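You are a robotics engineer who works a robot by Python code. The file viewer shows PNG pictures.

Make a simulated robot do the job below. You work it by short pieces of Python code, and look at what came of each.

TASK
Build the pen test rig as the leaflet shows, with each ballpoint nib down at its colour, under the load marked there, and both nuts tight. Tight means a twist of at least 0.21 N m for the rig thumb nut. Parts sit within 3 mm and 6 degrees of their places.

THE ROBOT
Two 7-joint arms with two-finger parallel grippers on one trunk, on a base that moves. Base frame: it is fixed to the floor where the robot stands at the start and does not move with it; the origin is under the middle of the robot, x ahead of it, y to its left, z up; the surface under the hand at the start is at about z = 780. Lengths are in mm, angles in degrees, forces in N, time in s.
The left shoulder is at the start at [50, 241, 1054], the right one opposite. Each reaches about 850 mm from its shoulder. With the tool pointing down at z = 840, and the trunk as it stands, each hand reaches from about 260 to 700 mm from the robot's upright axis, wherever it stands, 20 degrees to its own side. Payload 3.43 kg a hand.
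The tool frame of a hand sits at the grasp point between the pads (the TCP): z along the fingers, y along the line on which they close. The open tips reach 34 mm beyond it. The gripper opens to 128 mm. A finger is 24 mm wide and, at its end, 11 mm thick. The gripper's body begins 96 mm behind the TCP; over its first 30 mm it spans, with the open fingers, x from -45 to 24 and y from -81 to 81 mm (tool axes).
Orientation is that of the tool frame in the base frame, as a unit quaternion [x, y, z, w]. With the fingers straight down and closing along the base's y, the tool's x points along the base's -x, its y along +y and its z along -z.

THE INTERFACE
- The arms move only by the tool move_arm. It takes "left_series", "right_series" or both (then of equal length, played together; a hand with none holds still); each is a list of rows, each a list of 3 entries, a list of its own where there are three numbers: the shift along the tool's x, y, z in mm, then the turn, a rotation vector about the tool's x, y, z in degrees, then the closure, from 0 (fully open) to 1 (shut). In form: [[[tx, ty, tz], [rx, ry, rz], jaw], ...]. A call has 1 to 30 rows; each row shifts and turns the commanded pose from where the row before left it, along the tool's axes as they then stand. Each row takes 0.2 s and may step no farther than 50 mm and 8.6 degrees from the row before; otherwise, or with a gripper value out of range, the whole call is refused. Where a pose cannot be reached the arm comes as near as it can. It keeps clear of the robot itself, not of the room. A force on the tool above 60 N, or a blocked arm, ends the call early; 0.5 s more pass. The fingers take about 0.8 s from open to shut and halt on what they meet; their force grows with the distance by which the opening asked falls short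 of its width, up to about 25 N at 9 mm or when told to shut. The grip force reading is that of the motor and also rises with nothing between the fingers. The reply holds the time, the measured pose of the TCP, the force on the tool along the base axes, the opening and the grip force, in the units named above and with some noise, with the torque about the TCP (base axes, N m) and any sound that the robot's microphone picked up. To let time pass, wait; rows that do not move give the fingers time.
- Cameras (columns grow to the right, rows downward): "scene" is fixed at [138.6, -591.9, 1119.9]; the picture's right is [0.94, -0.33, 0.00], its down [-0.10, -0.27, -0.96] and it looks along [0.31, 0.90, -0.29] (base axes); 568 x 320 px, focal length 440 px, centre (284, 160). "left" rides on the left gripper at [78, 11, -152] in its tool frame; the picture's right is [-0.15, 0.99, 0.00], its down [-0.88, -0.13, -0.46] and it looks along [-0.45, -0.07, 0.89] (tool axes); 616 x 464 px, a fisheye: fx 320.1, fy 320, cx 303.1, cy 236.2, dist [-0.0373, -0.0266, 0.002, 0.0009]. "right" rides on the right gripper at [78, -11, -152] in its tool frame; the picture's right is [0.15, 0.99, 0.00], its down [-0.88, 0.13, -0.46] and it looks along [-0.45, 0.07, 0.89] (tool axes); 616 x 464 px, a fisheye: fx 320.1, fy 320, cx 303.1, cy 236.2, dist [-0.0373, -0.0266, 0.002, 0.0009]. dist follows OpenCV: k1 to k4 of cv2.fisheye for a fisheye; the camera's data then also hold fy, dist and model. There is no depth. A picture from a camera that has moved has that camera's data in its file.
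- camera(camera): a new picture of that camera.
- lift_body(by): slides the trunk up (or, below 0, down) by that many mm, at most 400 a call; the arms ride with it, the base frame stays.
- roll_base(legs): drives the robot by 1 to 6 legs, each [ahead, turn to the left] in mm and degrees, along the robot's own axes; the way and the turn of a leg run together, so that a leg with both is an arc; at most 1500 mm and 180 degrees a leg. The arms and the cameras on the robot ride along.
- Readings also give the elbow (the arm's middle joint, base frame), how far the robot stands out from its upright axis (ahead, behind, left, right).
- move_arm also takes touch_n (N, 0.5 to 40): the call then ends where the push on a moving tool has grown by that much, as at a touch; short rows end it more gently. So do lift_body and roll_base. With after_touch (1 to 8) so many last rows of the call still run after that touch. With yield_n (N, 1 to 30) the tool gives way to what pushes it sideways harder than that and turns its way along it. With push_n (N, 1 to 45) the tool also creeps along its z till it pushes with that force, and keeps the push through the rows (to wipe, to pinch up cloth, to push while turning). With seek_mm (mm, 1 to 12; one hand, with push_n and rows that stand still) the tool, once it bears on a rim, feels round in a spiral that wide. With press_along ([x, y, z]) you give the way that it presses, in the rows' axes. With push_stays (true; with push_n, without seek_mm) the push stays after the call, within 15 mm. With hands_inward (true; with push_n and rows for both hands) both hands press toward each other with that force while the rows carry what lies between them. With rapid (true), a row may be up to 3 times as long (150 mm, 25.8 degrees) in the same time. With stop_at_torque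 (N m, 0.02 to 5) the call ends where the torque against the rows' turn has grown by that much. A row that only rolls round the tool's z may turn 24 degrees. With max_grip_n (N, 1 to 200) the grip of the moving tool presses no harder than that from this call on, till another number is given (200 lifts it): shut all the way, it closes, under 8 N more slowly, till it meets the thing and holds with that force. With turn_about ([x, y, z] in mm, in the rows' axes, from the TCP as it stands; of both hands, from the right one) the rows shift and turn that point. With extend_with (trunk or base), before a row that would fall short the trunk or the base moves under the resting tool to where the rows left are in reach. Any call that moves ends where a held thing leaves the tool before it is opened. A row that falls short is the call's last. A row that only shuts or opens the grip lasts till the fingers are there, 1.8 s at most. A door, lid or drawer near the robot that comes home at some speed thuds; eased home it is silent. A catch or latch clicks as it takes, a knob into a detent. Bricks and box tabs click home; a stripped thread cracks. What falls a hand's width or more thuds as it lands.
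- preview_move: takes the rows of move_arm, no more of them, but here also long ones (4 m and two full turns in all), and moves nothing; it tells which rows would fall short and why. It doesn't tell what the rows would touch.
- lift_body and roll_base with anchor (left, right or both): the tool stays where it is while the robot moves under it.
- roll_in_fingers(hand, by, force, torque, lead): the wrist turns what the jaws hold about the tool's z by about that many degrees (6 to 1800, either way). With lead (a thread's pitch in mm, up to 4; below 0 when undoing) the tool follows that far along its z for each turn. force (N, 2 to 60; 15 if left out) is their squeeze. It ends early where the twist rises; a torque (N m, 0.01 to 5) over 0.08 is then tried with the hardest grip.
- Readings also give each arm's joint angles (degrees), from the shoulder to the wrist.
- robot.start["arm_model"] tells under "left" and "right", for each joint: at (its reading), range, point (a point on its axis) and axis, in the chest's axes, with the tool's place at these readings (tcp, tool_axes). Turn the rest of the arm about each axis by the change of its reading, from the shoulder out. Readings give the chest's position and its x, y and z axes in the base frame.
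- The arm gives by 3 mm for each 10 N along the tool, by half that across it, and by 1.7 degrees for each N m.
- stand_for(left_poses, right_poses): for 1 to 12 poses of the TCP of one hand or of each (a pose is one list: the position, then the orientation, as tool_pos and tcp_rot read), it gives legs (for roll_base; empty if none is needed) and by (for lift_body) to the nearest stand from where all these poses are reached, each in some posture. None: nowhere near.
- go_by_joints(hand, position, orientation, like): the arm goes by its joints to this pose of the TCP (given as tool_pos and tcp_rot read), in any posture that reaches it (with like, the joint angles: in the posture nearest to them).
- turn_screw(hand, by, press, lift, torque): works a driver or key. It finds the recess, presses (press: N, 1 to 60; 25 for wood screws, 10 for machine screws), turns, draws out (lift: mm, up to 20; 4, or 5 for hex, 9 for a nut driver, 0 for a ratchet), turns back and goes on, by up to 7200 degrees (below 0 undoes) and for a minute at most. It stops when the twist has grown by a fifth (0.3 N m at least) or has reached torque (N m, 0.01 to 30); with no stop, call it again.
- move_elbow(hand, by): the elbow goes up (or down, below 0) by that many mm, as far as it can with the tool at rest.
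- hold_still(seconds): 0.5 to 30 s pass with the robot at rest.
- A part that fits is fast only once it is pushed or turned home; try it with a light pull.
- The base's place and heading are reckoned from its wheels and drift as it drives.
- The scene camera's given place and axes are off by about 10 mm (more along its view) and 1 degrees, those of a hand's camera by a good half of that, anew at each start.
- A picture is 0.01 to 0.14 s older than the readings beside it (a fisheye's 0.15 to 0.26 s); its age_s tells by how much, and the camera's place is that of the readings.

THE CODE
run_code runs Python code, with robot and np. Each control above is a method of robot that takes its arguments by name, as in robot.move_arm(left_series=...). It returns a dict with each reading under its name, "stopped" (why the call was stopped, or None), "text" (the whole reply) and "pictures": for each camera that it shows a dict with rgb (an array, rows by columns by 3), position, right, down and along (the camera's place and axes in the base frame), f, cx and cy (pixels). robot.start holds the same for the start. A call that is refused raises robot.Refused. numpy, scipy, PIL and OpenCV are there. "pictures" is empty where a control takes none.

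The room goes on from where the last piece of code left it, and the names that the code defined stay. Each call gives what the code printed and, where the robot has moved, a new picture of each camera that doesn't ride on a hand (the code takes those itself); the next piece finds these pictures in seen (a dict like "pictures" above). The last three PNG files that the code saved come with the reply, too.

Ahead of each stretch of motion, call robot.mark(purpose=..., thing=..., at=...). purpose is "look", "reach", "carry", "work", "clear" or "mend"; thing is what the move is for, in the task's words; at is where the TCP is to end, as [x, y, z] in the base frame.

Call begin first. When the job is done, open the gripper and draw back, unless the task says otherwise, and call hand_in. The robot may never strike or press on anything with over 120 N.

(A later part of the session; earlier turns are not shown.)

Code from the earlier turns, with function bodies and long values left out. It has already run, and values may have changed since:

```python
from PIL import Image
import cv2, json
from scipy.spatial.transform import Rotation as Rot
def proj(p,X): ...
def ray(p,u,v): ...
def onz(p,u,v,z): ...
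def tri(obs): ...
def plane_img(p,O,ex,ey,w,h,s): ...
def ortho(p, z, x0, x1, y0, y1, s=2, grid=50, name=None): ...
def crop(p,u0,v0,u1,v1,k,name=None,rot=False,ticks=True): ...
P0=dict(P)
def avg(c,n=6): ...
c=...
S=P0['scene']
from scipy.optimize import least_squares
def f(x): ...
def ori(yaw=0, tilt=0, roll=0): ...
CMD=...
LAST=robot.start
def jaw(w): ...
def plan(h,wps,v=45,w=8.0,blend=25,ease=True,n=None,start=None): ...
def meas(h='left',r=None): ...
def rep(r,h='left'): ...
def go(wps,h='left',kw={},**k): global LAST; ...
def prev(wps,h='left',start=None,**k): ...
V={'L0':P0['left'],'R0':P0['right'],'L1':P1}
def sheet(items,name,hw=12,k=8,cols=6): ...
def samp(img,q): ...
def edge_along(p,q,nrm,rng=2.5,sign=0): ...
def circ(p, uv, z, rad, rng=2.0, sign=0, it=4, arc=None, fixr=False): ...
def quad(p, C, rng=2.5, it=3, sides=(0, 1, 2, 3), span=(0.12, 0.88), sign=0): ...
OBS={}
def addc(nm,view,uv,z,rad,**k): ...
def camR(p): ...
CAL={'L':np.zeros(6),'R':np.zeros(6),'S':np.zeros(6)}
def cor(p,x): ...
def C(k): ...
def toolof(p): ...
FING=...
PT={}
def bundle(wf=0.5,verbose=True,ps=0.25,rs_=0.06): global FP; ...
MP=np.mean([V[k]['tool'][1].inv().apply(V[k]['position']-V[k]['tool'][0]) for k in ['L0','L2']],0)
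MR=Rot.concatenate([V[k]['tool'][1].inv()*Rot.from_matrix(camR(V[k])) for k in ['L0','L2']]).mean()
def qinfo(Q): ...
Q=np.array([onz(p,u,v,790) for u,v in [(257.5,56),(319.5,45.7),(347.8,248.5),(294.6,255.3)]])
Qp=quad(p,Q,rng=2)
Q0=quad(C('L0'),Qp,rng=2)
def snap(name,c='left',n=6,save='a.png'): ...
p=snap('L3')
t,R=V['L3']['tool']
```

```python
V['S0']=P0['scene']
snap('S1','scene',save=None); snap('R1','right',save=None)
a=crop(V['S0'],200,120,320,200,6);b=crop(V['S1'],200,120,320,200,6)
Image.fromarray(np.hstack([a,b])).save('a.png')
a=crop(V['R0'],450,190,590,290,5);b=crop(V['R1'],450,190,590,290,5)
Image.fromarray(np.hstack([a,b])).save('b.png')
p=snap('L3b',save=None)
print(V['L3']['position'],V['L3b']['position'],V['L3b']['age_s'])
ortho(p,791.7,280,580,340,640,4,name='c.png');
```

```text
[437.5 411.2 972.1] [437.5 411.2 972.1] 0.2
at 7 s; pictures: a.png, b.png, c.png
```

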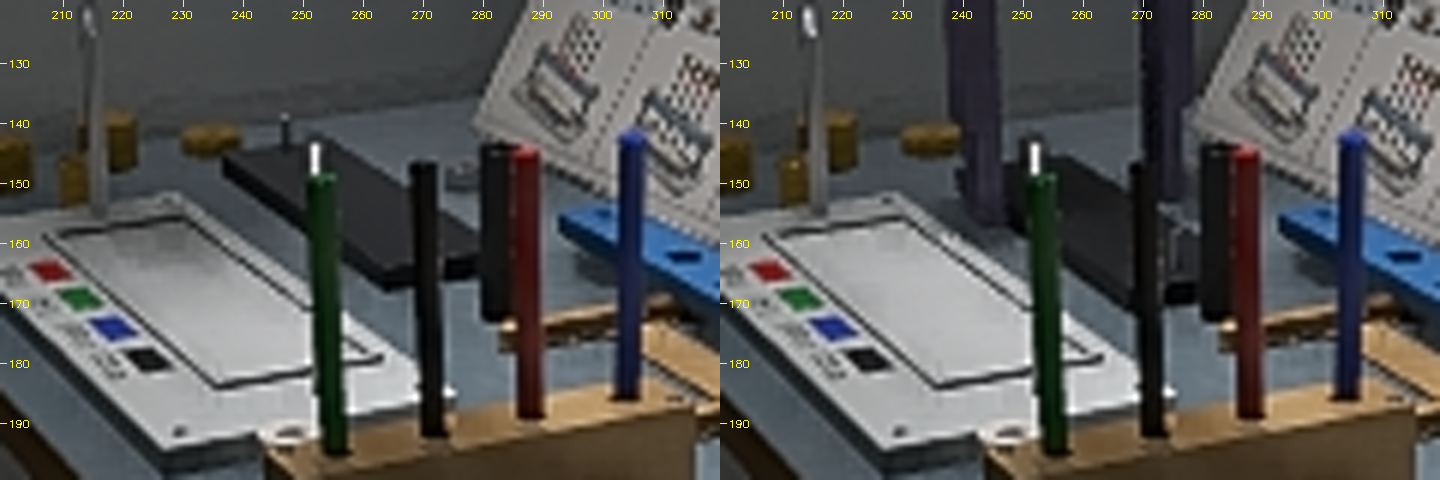

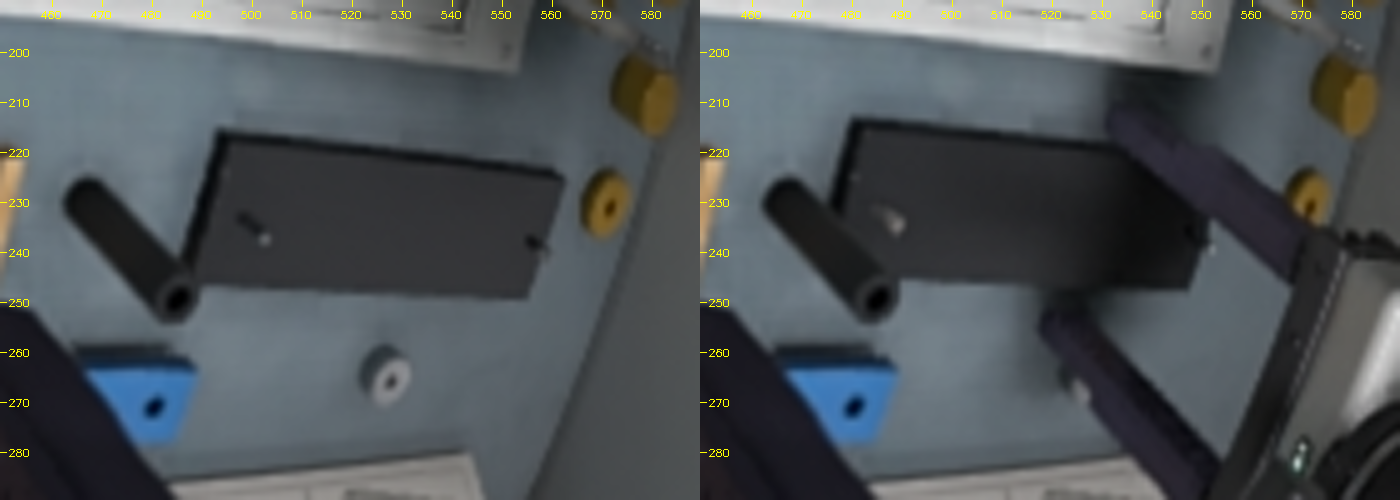

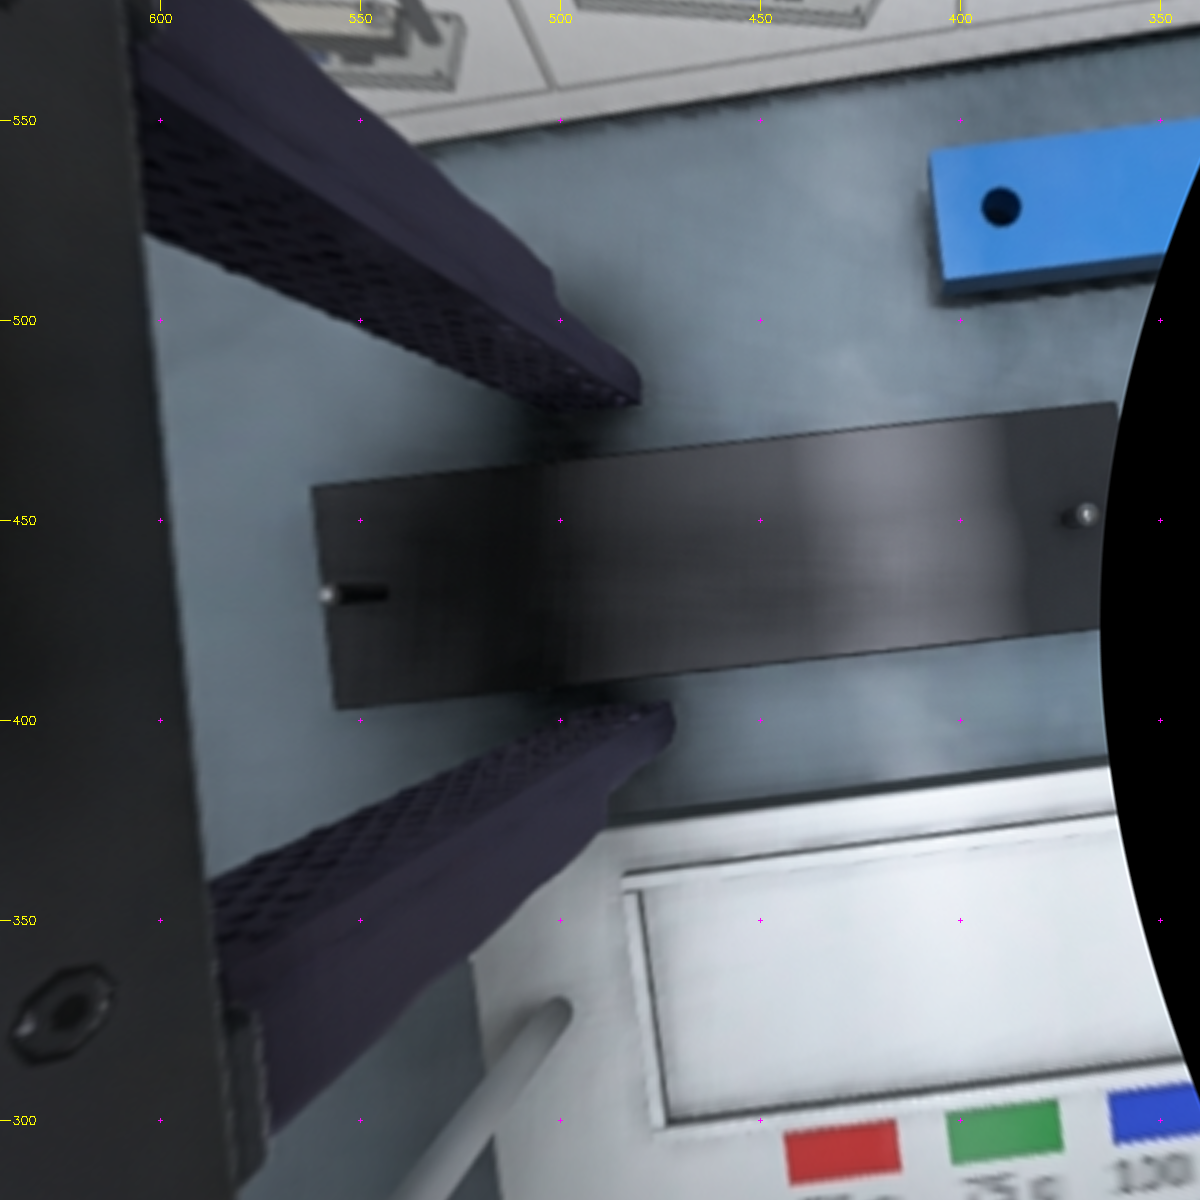

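```python
def addc(nm,view,uv,z,rad,**k):
    if uv is None: uv=proj(C(view),PT[nm])
    q,r_,e_=circ(C(view),uv,z,rad,**k); OBS.setdefault(nm,{})[view]=q; print(nm,view,q.round(2),'r',round(r_,2),'e',round(e_,2),onz(C(view),*q,z).round(1))
YAW=96.9
def rect(c,yaw,L,W):
    a=np.array([np.cos(np.radians(yaw)),np.sin(np.radians(yaw)),0]);b=np.array([a[1],-a[0],0]);c=np.array(c,float)
    return np.array([c-a*L/2+b*W/2,c-a*L/2-b*W/2,c+a*L/2-b*W/2,c+a*L/2+b*W/2])
def addpatch(nm,view):
    Q=quad(C(view),rect(PT[nm],YAW,27.5,12.8),rng=3.5,it=4); OBS.setdefault(nm,{})[view]=proj(C(view),Q.mean(0)); print(nm,view,qinfo(Q))
addc('bh1','L3b',(149.3,63.7),800.6,4.6,sign=1)
addpatch('red','L3b');addpatch('green','L3b')
OBS['sc1']['L3b']=np.array([535.2,223.4])
FING+=[('L3b',1,1,(368.8,181.8)),('L3b',1,-1,(243.1,198.5))]
for k in ['bh2','bh3']: OBS.pop(k); PT.pop(k)
bundle()
p=C('L3b')
Qp=quad(p,rect([443.5,459.8,791.5],95.9,201,57),rng=3,sides=(1,2,3),span=[(.1,.9),(.1,.55),(.1,.9),(.45,.9)]); print(Qp.round(1),qinfo(Qp))
print(toolof(V['L3b'])[0])
```

```text
bh1 L3b [149.31  63.59] r 4.62 e 0.06 [523.8 391.1 800.6]
red L3b (array([294.78, 429.69, 792.01]), array([18. , 28.2, 18.2, 28.4]), np.float64(97.29))
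green L3b (array([299.87, 389.27, 792.09]), array([18.2, 28.2, 18.1, 28.5]), np.float64(97.13))
{'L': array([-0.64,  3.06,  8.04,  0.18, -0.55, -0.38]), 'R': array([-0.03, -1.56,  5.31,  0.14, -0.25, -0.46]), 'S': array([-0.,  0.,  0.,  0.,  0., -0.])} fp [-0.45  1.26 -1.62] sd [0.44 0.59 0.84 0.13 0.12 0.08]
ring1 [504.9 523.  792.3] {'L0': [0.1, 0.3], 'L1': [0.1, -0.1], 'L2': [0.1, -0.2]}
nut1 [409.9 631.  789.7] {'L0': [0.1, 0.1], 'L2': [0.1, -0.1]}
bh1 [523.5 392.4 800.7] {'L0': [0.1, 0.2], 'L1': [-0.3, -0.1], 'L2': [-0.1, -0.2], 'R0': [0.1, -0.1], 'L3b': [0.1, 0.3]}
bh6 [554.8 142.3 799.9] {'R0': [0.0, -0.0], 'L1': [0.0, 0.0]}
w125 [356.7 622.9 803.8] {'L0': [0.0, 0.0], 'L2': [0.0, -0.0]}
sc1 [271.5 502.8 793.8] {'L0': [-0.4, 0.1], 'L2': [0.8, 0.2], 'L3b': [-0.5, 0.1]}
stud1 [329.5 500.3 887.1] {'L0': [0.1, 0.0], 'L2': [0.0, -0.0]}
red [294.8 430.4 791.5] {'L0': [0.1, -0.1], 'L2': [-0.2, 0.2], 'R0': [0.1, -0.0], 'L3b': [0.1, -0.2]}
green [299.8 390.2 791.5] {'L0': [0.0, -0.0], 'L2': [-0.2, -0.1], 'R0': [-0.2, 0.0], 'L3b': [0.2, 0.1]}
blue [304.6 350.3 791.8] {'L0': [0.0, -0.1], 'L2': [-0.0, -0.0], 'R0': [-0.0, 0.1]}
pin1 [432.7 575.7 805.1] {'L0': [-0.2, -0.1], 'L2': [-0.1, 0.1]}
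pin2 [450.  403.9 804.5] {'L0': [-0.1, -0.0], 'L2': [-0.0, 0.0]}
pc1 [459.3 592.2 789.8] {'L0': [-0.1, -0.1], 'L2': [-0.1, 0.1]}
{('f11', 'L0'): [-0.3, 0.5], ('f-11', 'L0'): [-0.4, 0.4], ('f1-1', 'L0'): [-0.1, -0.2], ('f-1-1', 'L0'): [1.1, -0.4], ('f11', 'L2'): [0.1, -0.2], ('f-11', 'L2'): [0.3, -0.1], ('f1-1', 'L2'): [-0.2, 0.2], ('f-1-1', 'L2'): [-0.1, -0.3], ('f11', 'L3b'): [0.3, -0.3], ('f1-1', 'L3b'): [-0.1, -0.1]}
{'L0': [-0.0, 0.15, 0.01, -0.09, -0.0, 0.0], 'L1': [-0.13, -0.07, -0.13, 0.05, -0.04, -0.03], 'L2': [-0.01, -0.08, -0.12, 0.02, 0.01, -0.0], 'L3b': [0.02, 0.22, 0.22, -0.03, -0.0, 0.0]}
[[457.6 360.2 791.5]
 [424.4 356.8 791.5]
 [403.6 556.6 791.5]
 [489.7 566.  791.5]] (array([443.84, 459.92, 791.5 ]), array([ 33.4, 200.9,  86.6, 208.3]), np.float64(88.4))
[440.73946932 489.38911865 819.82342681]
at 7 s; pictures: none, as the robot has not moved
```

```python
for nm in ['red','green']:
    Q=quad(C('L3b'),rect(PT[nm],YAW,27.5,12.8),rng=1.5,it=4,sign=1); OBS[nm]['L3b']=proj(C('L3b'),Q.mean(0)); print(qinfo(Q))
bundle(verbose=False)
p=C('L3b')
Qp=quad(p,rect([441,459.2,791.5],95.97,201,56.2),rng=2,sides=(1,2,3),span=[(.1,.9),(.05,.5),(.1,.9),(.5,.95)]); print(Qp.round(1),qinfo(Qp))
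c=Qp.mean(0); assert np.linalg.norm(c[:2]-[441,459.2])<2
robot.mark(purpose="reach",thing="dark plate",at=[c[0],c[1],819.5])
r=go([([c[0]+.4,c[1]+.3,819.6],ori(96),jaw(66))],v=25)
robot.mark(purpose="carry",thing="dark plate",at=[344.3,375.9,830])
def grip(j,h='left',**kw):
    global LAST
    LAST=robot.move_arm(**{h+'_series':[[[0,0,0],[0,0,0],j]]},**kw); CMD[h][2]=j; rep(LAST,h); return LAST
r=grip(1.0)
p=snap('L4')
print(toolof(V['L4'])[0])
```

```text
Traceback (most recent call last):
  File "code13", line 3, in <module>
    Q=quad(C('L3b'),rect(PT[nm],YAW,27.5,12.8),rng=1.5,it=4,sign=1); OBS[nm]['L3b']=proj(C('L3b'),Q.mean(0)); print(qinfo(Q))
  File "code7", line 58, in quad
    vx,vy,x0,y0=cv2.fitLine(W.astype(np.float32),cv2.DIST_WELSCH,0.5,.01,.01).ravel(); L.append((np.array([x0,y0]),np.array([vx,vy])))
                ~~~~~~~~~~~^^^^^^^^^^^^^^^^^^^^^^^^^^^^^^^^^^^^^^^^^^^^^^^^^^
cv2.error: OpenCV(4.12.0) /io/opencv/modules/imgproc/src/linefit.cpp:618: error: (-215:Assertion failed) npoints2 >= 0 || npoints3 >= 0 in function 'fitLine'
at 7 s; pictures: none, as the robot has not moved
```

```python
for nm in ['red','green']:
    Q=quad(C('L3b'),rect(PT[nm]+[-2.7,0,0],YAW,27.5,13.2),rng=2,it=4,sign=1); OBS[nm]['L3b']=proj(C('L3b'),Q.mean(0)); print(qinfo(Q))
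bundle()
sheet([(n_,C('L3b'),OBS[n_]['L3b']) for n_ in ['red','green','sc1','bh1']],'c.png',hw=24,k=6,cols=4)
```

```text
(array([292.49, 429.89, 791.47]), array([12.9, 28.1, 13.6, 28.3]), np.float64(96.71))
(array([297.48, 389.47, 791.48]), array([13.4, 28.3, 13.4, 28.4]), np.float64(96.89))
{'L': array([-0.66,  3.05,  8.02,  0.15, -0.55, -0.37]), 'R': array([ 1.12, -1.42,  6.64,  0.1 , -0.09, -0.44]), 'S': array([ 0.,  0., -0., -0., -0., -0.])} fp [-0.46  1.2  -1.88] sd [0.44 0.61 0.86 0.13 0.12 0.08]
ring1 [504.1 522.5 794.2] {'L0': [0.0, 0.3], 'L1': [0.1, -0.2], 'L2': [0.0, -0.1]}
nut1 [409.6 630.2 791.3] {'L0': [0.1, 0.1], 'L2': [0.1, -0.1]}
bh1 [522.3 392.8 803.2] {'L0': [0.1, 0.2], 'L1': [-0.3, -0.1], 'L2': [-0.1, -0.1], 'R0': [0.1, -0.1], 'L3b': [0.1, 0.2]}
bh6 [553.7 144.3 801.8] {'R0': [0.0, -0.0], 'L1': [0.0, 0.0]}
w125 [356.7 622.2 805.3] {'L0': [0.0, 0.0], 'L2': [0.0, -0.0]}
sc1 [271.6 502.9 793.8] {'L0': [-0.2, 0.0], 'L2': [0.2, 0.0], 'L3b': [-0.2, 0.1]}
stud1 [329.6 500.1 888.1] {'L0': [0.1, 0.0], 'L2': [0.0, -0.1]}
red [295.2 430.3 794. ] {'L0': [-0.0, 0.0], 'L2': [0.1, 0.0], 'R0': [0.1, -0.0], 'L3b': [-0.1, -0.0]}
green [300.1 390.6 794. ] {'L0': [0.0, 0.0], 'L2': [0.1, -0.0], 'R0': [-0.1, 0.0], 'L3b': [-0.0, 0.0]}
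blue [305.  350.9 793.9] {'L0': [0.1, -0.0], 'L2': [0.1, -0.1], 'R0': [-0.1, 0.1]}
pin1 [432.4 575.1 806.7] {'L0': [-0.2, -0.1], 'L2': [-0.1, 0.1]}
pin2 [449.5 404.1 806.5] {'L0': [-0.0, -0.0], 'L2': [-0.0, 0.0]}
pc1 [458.8 591.6 791.4] {'L0': [-0.2, -0.1], 'L2': [-0.1, 0.1]}
{('f11', 'L0'): [-0.2, 0.4], ('f-11', 'L0'): [-0.4, 0.3], ('f1-1', 'L0'): [-0.1, -0.2], ('f-1-1', 'L0'): [1.0, -0.3], ('f11', 'L2'): [0.1, -0.2], ('f-11', 'L2'): [0.3, -0.1], ('f1-1', 'L2'): [-0.2, 0.2], ('f-1-1', 'L2'): [-0.1, -0.3], ('f11', 'L3b'): [0.3, -0.4], ('f1-1', 'L3b'): [-0.1, -0.1]}
{'L0': [-0.03, 0.15, 0.06, -0.09, -0.01, -0.02], 'L1': [-0.13, -0.08, -0.14, 0.05, -0.03, -0.03], 'L2': [0.13, -0.01, -0.29, 0.03, 0.05, 0.02], 'L3b': [-0.11, 0.19, 0.38, -0.05, -0.04, -0.0]}
at 7 s; pictures: c.png
```

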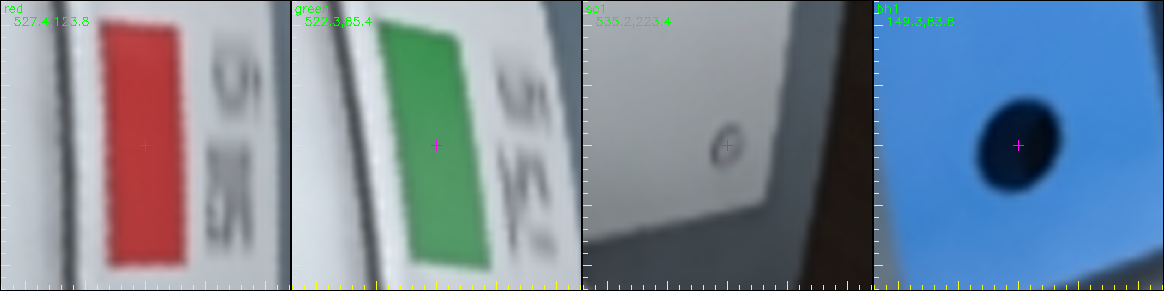

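```python
for z in [791.5,793,794.5]:
    p=C('L2'); Q=quad(p,np.array([onz(p,u,v,z) for u,v in [(257.5,56),(319.5,45.7),(347.8,248.5),(294.6,255.3)]]),rng=2)
    p=C('L0'); Q0=quad(p,Q,rng=2)
    p=C('L3b'); Qp=quad(p,rect([441,459.0-(z-791.5)*.3,z],95.97,201-(z-791.5),56.2),rng=2,sides=(1,2,3),span=[(.1,.9),(.05,.5),(.1,.9),(.5,.95)])
    print(z,qinfo(Q),qinfo(Q0),qinfo(Qp),Qp[2:,:2].mean(0).round(1))
p=C('L3b')
# stud foot, base edge
ortho(p,794,280,400,350,530,7,grid=10,name='a.png');
```

```text
791.5 (array([441.44, 489.67, 791.5 ]), array([ 56.7, 201.2,  56.9, 201.1]), np.float64(95.73)) (array([440.84, 489.95, 791.5 ]), array([ 55.4, 201.4,  56.4, 201.1]), np.float64(95.75)) (array([441.13, 459.37, 791.5 ]), array([ 56.6, 201.6,  57.3, 201.8]), np.float64(96.04)) [430.5 559.7]
793 (array([441.42, 489.34, 793.  ]), array([ 56.4, 200.2,  56.7, 200.1]), np.float64(95.73)) (array([440.35, 489.89, 793.  ]), array([ 55.2, 200.7,  56.2, 200.3]), np.float64(95.75)) (array([441.1 , 458.91, 793.  ]), array([ 56.2, 200.1,  56.7, 200.3]), np.float64(96.04)) [430.6 558.4]
794.5 (array([441.4 , 488.99, 794.5 ]), array([ 56.2, 199.1,  56.4, 199. ]), np.float64(95.73)) (array([439.84, 489.81, 794.5 ]), array([ 55. , 199.9,  56. , 199.6]), np.float64(95.74)) (array([441.09, 458.44, 794.5 ]), array([ 55.6, 198.5,  56.2, 198.8]), np.float64(96.04)) [430.6 557.2]
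at 7 s; pictures: a.png
```

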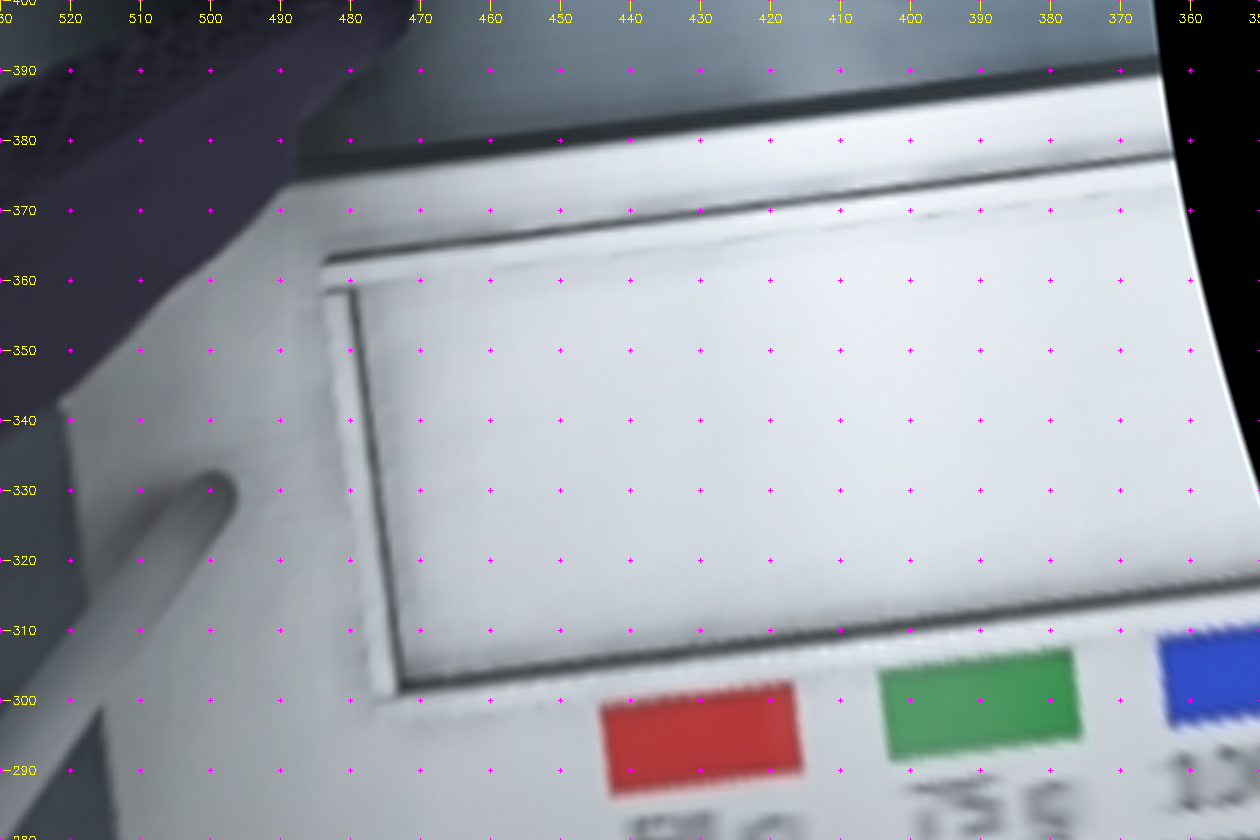

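```python
robot.mark(purpose="reach",thing="dark plate",at=[441.1,458.9,820.7])
r=go([([441.5,459.2,820.8],ori(96),jaw(66))],v=25)
def grip(j,h='left',**kw):
    global LAST
    LAST=robot.move_arm(**{h+'_series':[[[0,0,0],[0,0,0],j]]},**kw); CMD[h][2]=j; rep(LAST,h); return LAST
r=grip(1.0)
p=snap('L4')
print(toolof(V['L4'])[0])
```

```text
t 7.8 stop None pos [441.1 456.9 818.9] d [-0.4 -2.3 -1.9] dR [0.16 0.01 0.08] F [-0.1, 0.5, 0.5] T [0.02, -0.03, 0.02] w 65.6 g 0.1 J [-36.5, 124.8, 12.6, 93.6, 118.8, -62.4, 107.7] el [174.4, 491.6, 1185.0]
  | left joints allow a turn about the tool's z of: [280.0, -80.0]
t 9.3 stop None pos [441.2 456.5 819.1] d [-0.3 -2.7 -1.7] dR [-0.01  0.16  0.08] F [0.2, -0.1, -0.9] T [0.05, 0.01, -0.02] w 55.4 g 24.8 J [-36.6, 124.8, 12.7, 93.5, 118.9, -62.5, 107.6] el [174.4, 491.6, 1185.0]
  | left joints allow a turn about the tool's z of: [280.0, -80.0]
[440.16876475 457.96260978 819.9929009 ]
at 9 s; pictures: scene, a.png
```

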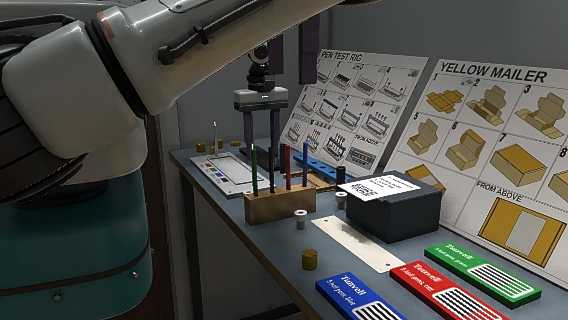

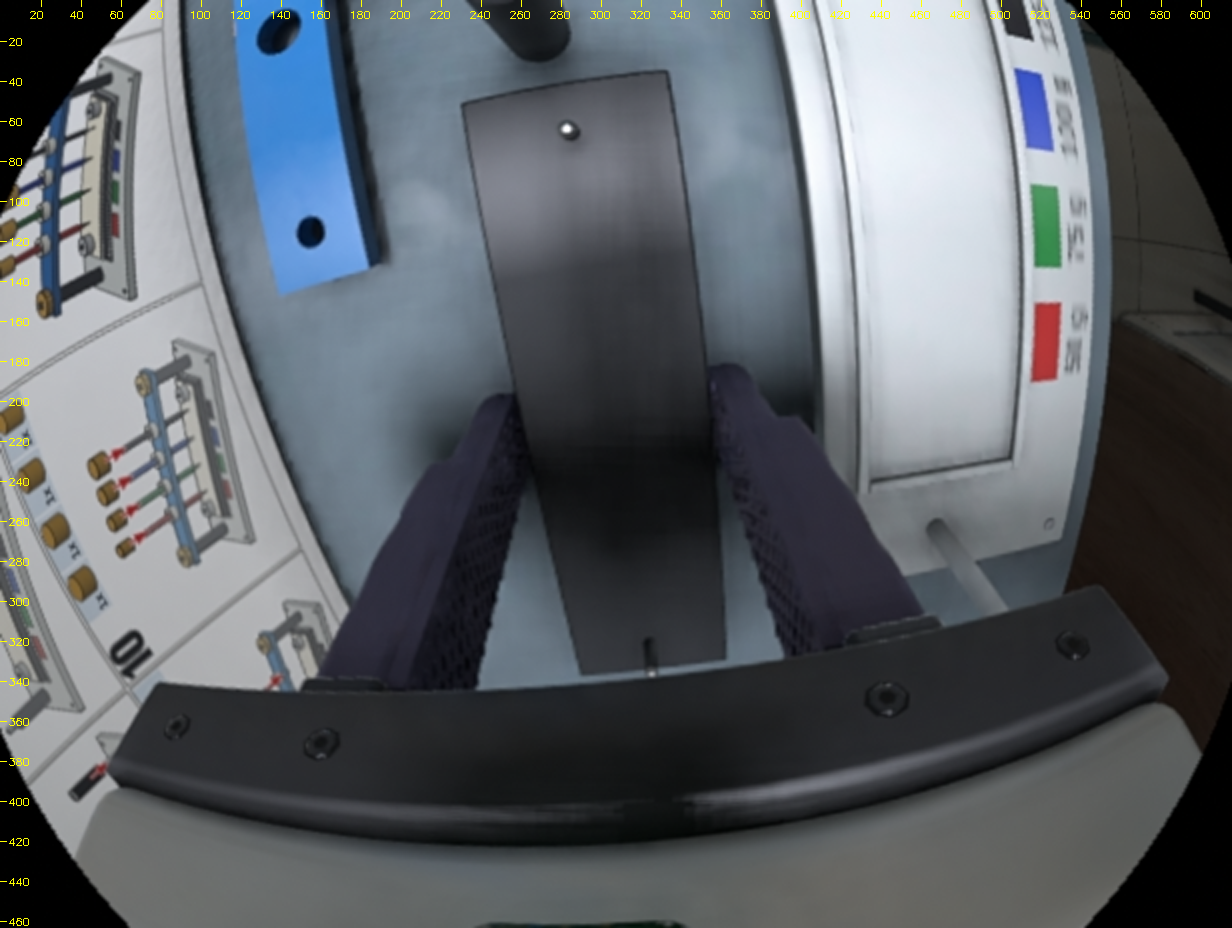

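```python
def addpatch(nm,view):
    Q=quad(C(view),rect(PT[nm],YAW,28,13.2),rng=2,it=4,sign=1); OBS.setdefault(nm,{})[view]=proj(C(view),Q.mean(0)); print(nm,view,qinfo(Q))
for nm in ['red','green','blue']: addpatch(nm,'L4')
addc('bh1','L4',None,803.2,4.6,sign=1)
PT['black']=PT['blue']+(PT['blue']-PT['red'])/2
for v in ['L0','R0']: addpatch('black',v)
bundle()
p=C('L4')
Qp=quad(p,rect([441,458.9,793.2],96,200,56.2),rng=2.5,span=[(.1,.9),(.05,.4),(.1,.9),(.6,.95)]); print(Qp.round(1),qinfo(Qp))
def intool(view,X):
    t,R=toolof(V[view]); return R.inv().apply(np.asarray(X)-t)
def fromtool(view,X):
    t,R=toolof(V[view]); return R.apply(X)+t
print(intool('L4',Qp).round(2),intool('L4',Qp.mean(0)))
PLATE_T=intool('L4',Qp)
# base outline in the first views
BZ=793.9
for v in ['L0','R0']:
    Q=quad(C(v),rect([332.5,374.5,BZ],YAW,290,110),rng=3,sign=-1); print(v,qinfo(Q))
ortho(C('L0'),BZ,310,410,230,330,10,grid=10,name='a.png');ortho(C('R0'),BZ,310,410,230,330,10,grid=10,name='b.png');ortho(C('L4'),BZ,280,400,400,530,9,grid=10,name='c.png');
```

```text
red L4 (array([294.03, 430.4 , 794.05]), array([12.9, 27.7, 13.1, 27.9]), np.float64(96.69))
green L4 (array([298.75, 390.54, 794.05]), array([13.3, 28. , 13.1, 27.9]), np.float64(96.88))
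blue L4 (array([303.36, 350.61, 793.89]), array([13.1, 28. , 13.2, 27.9]), np.float64(96.78))
bh1 L4 [154.83 115.66] r 4.52 e 0.06 [521.5 392.4 803.2]
black L0 (array([309.02, 311.25, 793.81]), array([12.1, 26.8, 11.9, 27.5]), np.float64(96.43))
black R0 (array([309.71, 311.39, 793.81]), array([13.1, 27.8, 12.2, 27. ]), np.float64(96.91))
{'L': array([-0.53,  3.31,  7.96,  0.21, -0.59, -0.36]), 'R': array([ 1.75, -0.44,  6.14,  0.27, -0.17, -0.38]), 'S': array([-0.,  0.,  0., -0., -0.,  0.])} fp [-0.47  1.18 -2.03] sd [0.43 0.6  0.85 0.13 0.11 0.08]
ring1 [503.9 522.4 794.3] {'L0': [0.1, 0.3], 'L1': [0.1, -0.2], 'L2': [0.0, -0.1]}
nut1 [409.5 630.  791.5] {'L0': [0.1, 0.1], 'L2': [0.1, -0.1]}
bh1 [522.2 392.6 802.9] {'L0': [0.1, 0.1], 'L1': [-0.4, -0.1], 'L2': [-0.2, -0.1], 'R0': [0.0, -0.1], 'L3b': [0.2, 0.1], 'L4': [-0.1, 0.1]}
bh6 [553.2 144.1 801.9] {'R0': [0.0, -0.0], 'L1': [0.0, 0.0]}
w125 [356.6 622.  805.5] {'L0': [0.0, 0.0], 'L2': [0.0, -0.0]}
sc1 [271.5 502.9 794.1] {'L0': [-0.2, 0.0], 'L2': [0.2, 0.0], 'L3b': [-0.2, 0.1]}
stud1 [329.5 500.1 888.5] {'L0': [0.1, 0.0], 'L2': [0.0, -0.1]}
red [295.1 430.3 794.6] {'L0': [-0.0, 0.1], 'L2': [0.1, 0.0], 'R0': [0.0, -0.1], 'L3b': [-0.1, -0.0], 'L4': [0.0, -0.0]}
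green [299.9 390.6 794.7] {'L0': [0.1, 0.1], 'L2': [0.1, -0.0], 'R0': [-0.1, 0.0], 'L3b': [0.1, 0.0], 'L4': [-0.1, -0.0]}
blue [304.7 351.  794.8] {'L0': [0.1, -0.0], 'L2': [0.2, -0.1], 'R0': [0.0, 0.1], 'L4': [-0.1, -0.0]}
pin1 [432.2 575.  806.9] {'L0': [-0.2, -0.1], 'L2': [-0.1, 0.1]}
pin2 [449.2 404.1 806.8] {'L0': [-0.1, -0.0], 'L2': [-0.0, 0.0]}
pc1 [458.6 591.4 791.6] {'L0': [-0.2, -0.1], 'L2': [-0.1, 0.1]}
black [309.5 311.2 794.9] {'L0': [-0.0, -0.0], 'R0': [-0.0, 0.0]}
{('f11', 'L0'): [-0.2, 0.4], ('f-11', 'L0'): [-0.4, 0.3], ('f1-1', 'L0'): [-0.1, -0.1], ('f-1-1', 'L0'): [1.1, -0.3], ('f11', 'L2'): [0.1, -0.2], ('f-11', 'L2'): [0.3, -0.1], ('f1-1', 'L2'): [-0.2, 0.2], ('f-1-1', 'L2'): [-0.1, -0.3], ('f11', 'L3b'): [0.3, -0.4], ('f1-1', 'L3b'): [-0.1, -0.1]}
{'L0': [-0.02, 0.16, 0.07, -0.1, -0.01, -0.01], 'L1': [-0.15, -0.08, -0.15, 0.06, -0.04, -0.03], 'L2': [0.23, 0.01, -0.36, 0.03, 0.09, 0.05], 'L3b': [0.05, 0.15, 0.28, -0.04, -0.01, 0.03], 'L4': [-0.28, 0.03, 0.1, -0.02, -0.05, -0.06]}
[[478.6 362.  793.2]
 [422.5 356.1 793.2]
 [401.8 555.1 793.2]
 [457.1 560.9 793.2]] (array([439.99, 458.54, 793.2 ]), array([ 56.5, 200. ,  55.6, 200.1]), np.float64(96.06))
[[  99.44  -28.3    26.69]
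 [  99.4    28.18   26.93]
 [-100.63   27.86   26.9 ]
 [-100.61  -27.72   26.66]] [-5.99048911e-01  3.80069279e-03  2.67930702e+01]
L0 (array([331.82, 374.59, 793.9 ]), array([110.3, 289.4, 108.5, 290.1]), np.float64(96.96))
R0 (array([332.65, 374.43, 793.9 ]), array([109.5, 289.9, 109.5, 289.6]), np.float64(96.9))
at 9 s; pictures: a.png, b.png, c.png
```

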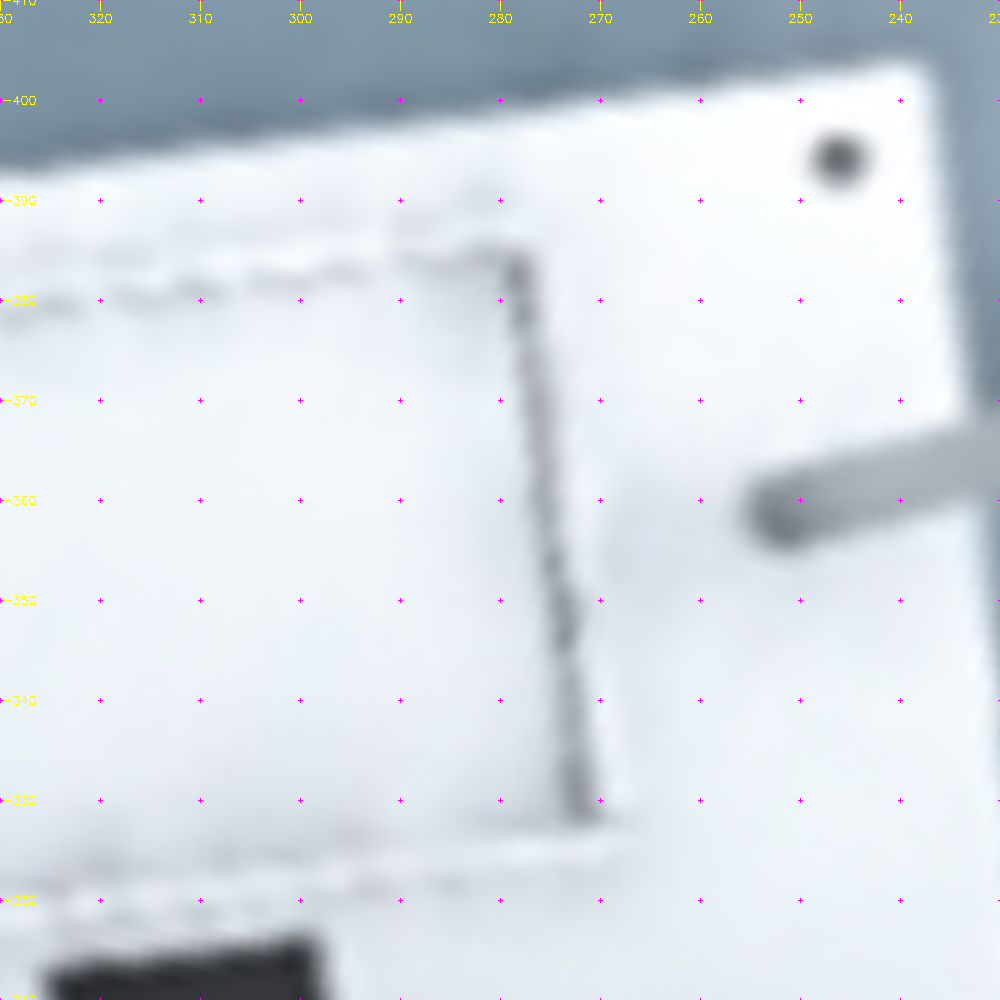

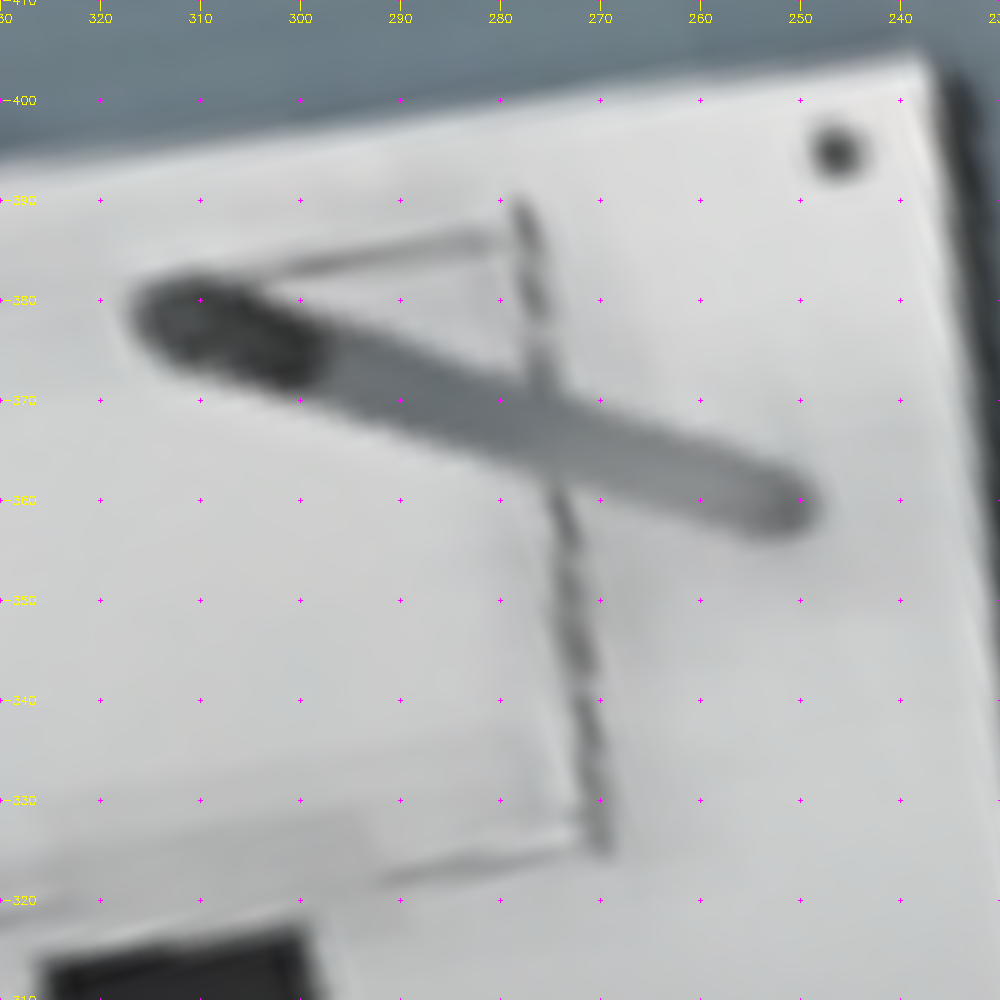

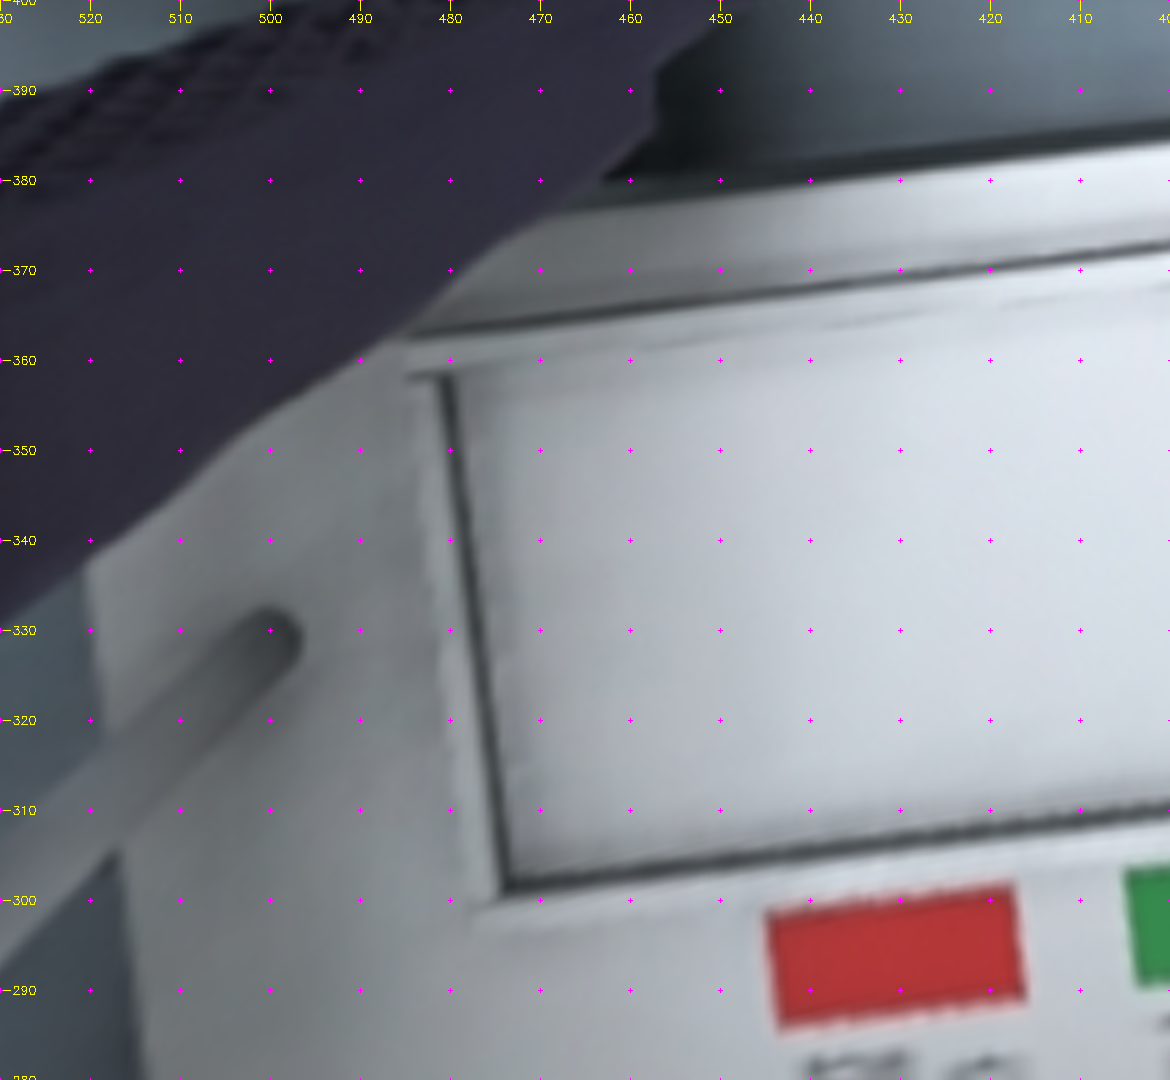

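```python
OBS['sp1']={'L0':np.array([223.2,229.]),'R0':np.array([485.3,249.3]),'L1':np.array([616-461.,464-449.5])-.75}
OBS['sp2']={'R0':np.array([352.7,262.4]),'L1':np.array([616-593.5,464-358.])-.75}
for k in ['sp1','sp2']: print(k,tri([(C(v),*q) for v,q in OBS[k].items()]))
RC=np.array([344.3,375.9,0]); YAW=96.88
A=np.array([np.cos(np.radians(YAW)),np.sin(np.radians(YAW)),0]); B=np.array([A[1],-A[0],0])
def rig(a,b,z): return RC+a*A+b*B+[0,0,z]
sp=tri([(C(v),*q) for v,q in OBS['sp1'].items()])[0]; assert sp[2]<865
T=rig(-.6,0,840)+[.8,.6,0]
robot.mark(purpose="carry",thing="dark plate",at=list(rig(-.6,0,830.7)))
r=go([([440,461,865],ori(96)),([425,455,915],ori(96.2)),([375,385,915],ori(YAW)),(T+[0,0,40],ori(YAW)),(T,ori(YAW))],v=32)
p=snap('L5'); print(toolof(V['L5'])[0])
```

```text
sp1 (array([457.63055325, 342.83126788, 851.48346105]), [array([0.4, 0.6]), array([-0., -0.]), array([-0.4, -0.7])])
sp2 (array([507.09820137, 141.27315244, 850.29136033]), [array([ 0., -0.]), array([0., 0.])])
t 11.8 stop None pos [345.5 374.8 839.8] d [ 0.3 -1.1 -0.2] dR [ 0.02 -0.32 -0.23] F [0.1, 0.4, -1.7] T [0.02, 0.03, 0.03] w 55.4 g 25.1 J [-13.2, 121.8, 1.1, 123.8, 110.1, -62.2, 129.6] el [106.9, 503.2, 1211.3]
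  | left joints allow a turn about the tool's z of: [300.0, -60.0]
[343.86340434 375.4401732  840.03024479]
at 12 s; pictures: scene, a.png
```

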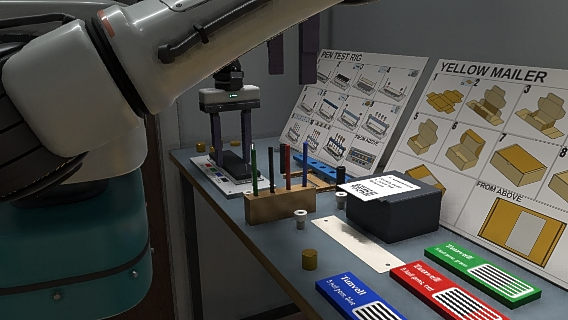

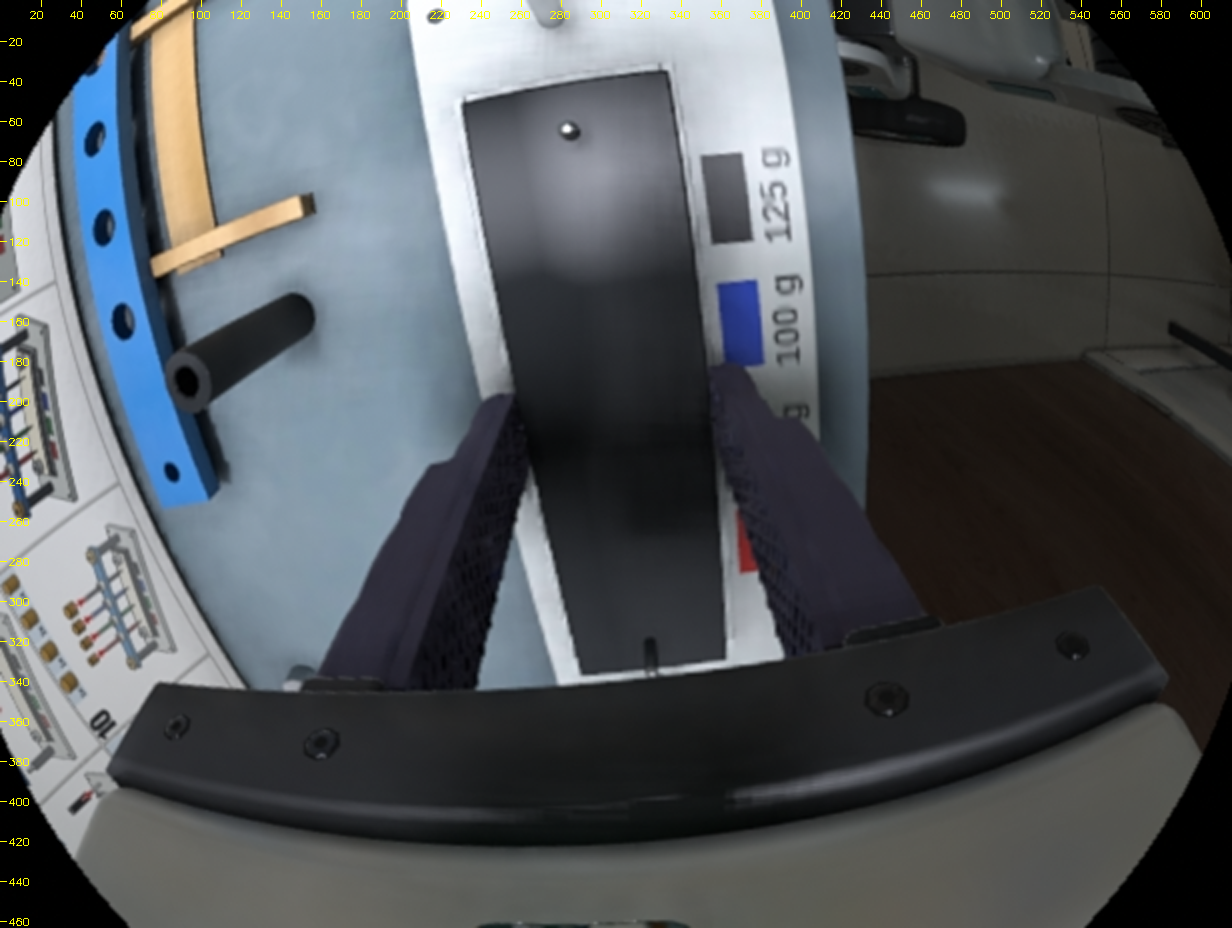

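```python
p=C('L5')
addpatch('black','L5')
Q=quad(p,rect(PT['blue'],YAW,28,13.2),rng=2,it=4,sign=1,sides=(0,1,3),span=[(.1,.9),(.1,.7),(.1,.9),(.1,.9)]);print(qinfo(Q))
addc('bh1','L5',None,803,4.6,sign=1)
addc('sp1','L5',(93.5,190),851,4.5,sign=1)
OBS['sc2']={'L5':np.array([217.3,7.8]),'L0':proj(C('L0'),[394,246.2,BZ]),'R0':proj(C('R0'),[394.6,246.4,BZ])}
bundle()
p=C('L5')
Qw=fromtool('L5',PLATE_T); print(qinfo(Qw),Qw[:,2])
Qp=quad(p,Qw*[1,1,0]+[0,0,Qw[:,2].mean()],rng=2,span=[(.1,.9),(.05,.4),(.1,.9),(.6,.95)]); print(qinfo(Qp))
def rigview(p,z,a0,a1,b0,b1,s,name=None,grid=10):
    im=plane_img(p,rig(a1,b1,z),-A,-B,int((a1-a0)*s),int((b1-b0)*s),s).copy()
    for a in range(int(np.ceil(a0/grid))*grid,int(a1)+1,grid):
        cv2.putText(im,str(a),(int((a1-a)*s)-10,12),0,0.4,(255,255,0),1)
        for b in range(int(np.ceil(b0/grid))*grid,int(b1)+1,grid): cv2.drawMarker(im,(int(round((a1-a)*s)),int(round((b1-b)*s))),(255,0,255),cv2.MARKER_CROSS,5,1)
    for b in range(int(np.ceil(b0/grid))*grid,int(b1)+1,grid): cv2.putText(im,str(b),(0,int((b1-b)*s)+4),0,0.4,(255,255,0),1)
    if name: Image.fromarray(im).save(name)
    return im
def torig(X): X=np.asarray(X,float); return np.stack([(X-RC)@A,(X-RC)@B,X[...,2]],-1).round(2)
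print(torig(Qp))
rigview(p,797,-135,-50,-45,45,12,'a.png');
```

```text
black L5 (array([309.76, 310.92, 794.9 ]), array([13. , 27.9, 12.6, 27.6]), np.float64(97.02))
(array([304.79, 350.88, 794.79]), array([12.7, 28.2, 13. , 28.1]), np.float64(97.04))
bh1 L5 [ 85.39 235.79] r 4.32 e 0.07 [522.8 393.3 803. ]
sp1 L5 [ 92.94 190.39] r 4.47 e 0.16 [459.3 342.8 851. ]
{'L': array([-0.56,  3.56,  8.22,  0.26, -0.57, -0.38]), 'R': array([ 0.71, -0.28,  7.49,  0.23,  0.03, -0.4 ]), 'S': array([-0., -0., -0.,  0.,  0., -0.])} fp [-0.5   1.05 -2.31] sd [0.39 0.57 0.78 0.11 0.1  0.08]
ring1 [503.8 522.3 794.5] {'L0': [0.0, 0.2], 'L1': [0.1, -0.1], 'L2': [0.0, -0.1]}
nut1 [409.5 630.  791.4] {'L0': [0.1, 0.0], 'L2': [0.0, -0.0]}
bh1 [521.9 392.9 803.7] {'L0': [0.1, 0.1], 'L1': [-0.2, -0.2], 'L2': [-0.0, -0.1], 'R0': [0.1, -0.2], 'L3b': [0.1, 0.1], 'L4': [-0.1, 0.2], 'L5': [-0.2, -0.2]}
bh6 [553.1 144.6 802.6] {'R0': [-0.0, 0.0], 'L1': [-0.0, -0.0]}
w125 [356.6 621.9 805.5] {'L0': [0.0, 0.0], 'L2': [0.0, -0.0]}
sc1 [271.7 502.8 794.2] {'L0': [-0.2, 0.0], 'L2': [0.2, 0.0], 'L3b': [-0.2, 0.1]}
stud1 [329.7 500.1 888.7] {'L0': [0.1, 0.0], 'L2': [0.1, -0.1]}
red [295.4 430.3 794.8] {'L0': [0.0, 0.1], 'L2': [0.1, 0.0], 'R0': [-0.0, -0.0], 'L3b': [-0.0, -0.0], 'L4': [0.0, -0.0]}
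green [300.2 390.7 794.9] {'L0': [0.1, 0.1], 'L2': [0.1, -0.0], 'R0': [-0.1, 0.0], 'L3b': [0.1, 0.0], 'L4': [-0.1, -0.0]}
blue [305.  351.1 795. ] {'L0': [0.1, -0.0], 'L2': [0.2, -0.1], 'R0': [0.1, 0.1], 'L4': [-0.1, -0.1]}
pin1 [432.2 574.9 807. ] {'L0': [-0.2, -0.2], 'L2': [-0.1, 0.2]}
pin2 [449.2 404.2 807.3] {'L0': [-0.0, -0.0], 'L2': [-0.0, 0.0]}
pc1 [458.6 591.4 791.7] {'L0': [-0.2, -0.2], 'L2': [-0.1, 0.1]}
black [309.8 311.2 795.2] {'L0': [-0.1, -0.0], 'R0': [-0.0, -0.0], 'L5': [-0.0, 0.0]}
sp1 [457.9 342.7 852.2] {'L0': [0.1, 0.2], 'R0': [-0.1, 0.2], 'L1': [-0.2, -0.0], 'L5': [0.2, 0.0]}
sp2 [506.8 141.4 851.1] {'R0': [0.0, -0.1], 'L1': [0.1, 0.1]}
sc2 [395.1 246.2 794.9] {'L5': [0.1, 0.0], 'L0': [-0.1, 0.0], 'R0': [-0.1, 0.1]}
{('f11', 'L0'): [-0.2, 0.4], ('f-11', 'L0'): [-0.3, 0.3], ('f1-1', 'L0'): [-0.1, -0.2], ('f-1-1', 'L0'): [1.0, -0.4], ('f11', 'L2'): [0.1, -0.2], ('f-11', 'L2'): [0.3, -0.1], ('f1-1', 'L2'): [-0.2, 0.2], ('f-1-1', 'L2'): [-0.2, -0.3], ('f11', 'L3b'): [0.2, -0.3], ('f1-1', 'L3b'): [-0.0, -0.1]}
{'L0': [0.01, 0.2, 0.08, -0.12, -0.01, -0.03], 'L1': [-0.15, -0.05, -0.19, 0.06, -0.03, -0.04], 'L2': [0.23, -0.02, -0.32, 0.03, 0.08, 0.05], 'L3b': [0.04, 0.13, 0.21, -0.03, -0.01, 0.02], 'L4': [-0.31, 0.07, 0.06, -0.02, -0.04, -0.07], 'L5': [0.06, -0.02, 0.11, -0.0, -0.0, 0.03]}
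(array([343.86, 375.99, 813.24]), array([ 56.5, 200. ,  55.6, 200.1]), np.float64(96.84)) [813.60670198 813.22456145 812.86862024 813.24468549]
(array([343.91, 375.95, 813.24]), array([ 56. , 199.1,  55.4, 199.4]), np.float64(96.82))
[[-99.55  27.52 813.24]
 [-99.53 -28.49 813.24]
 [ 99.61 -27.96 813.24]
 [ 99.87  27.42 813.24]]
at 12 s; pictures: a.png
```

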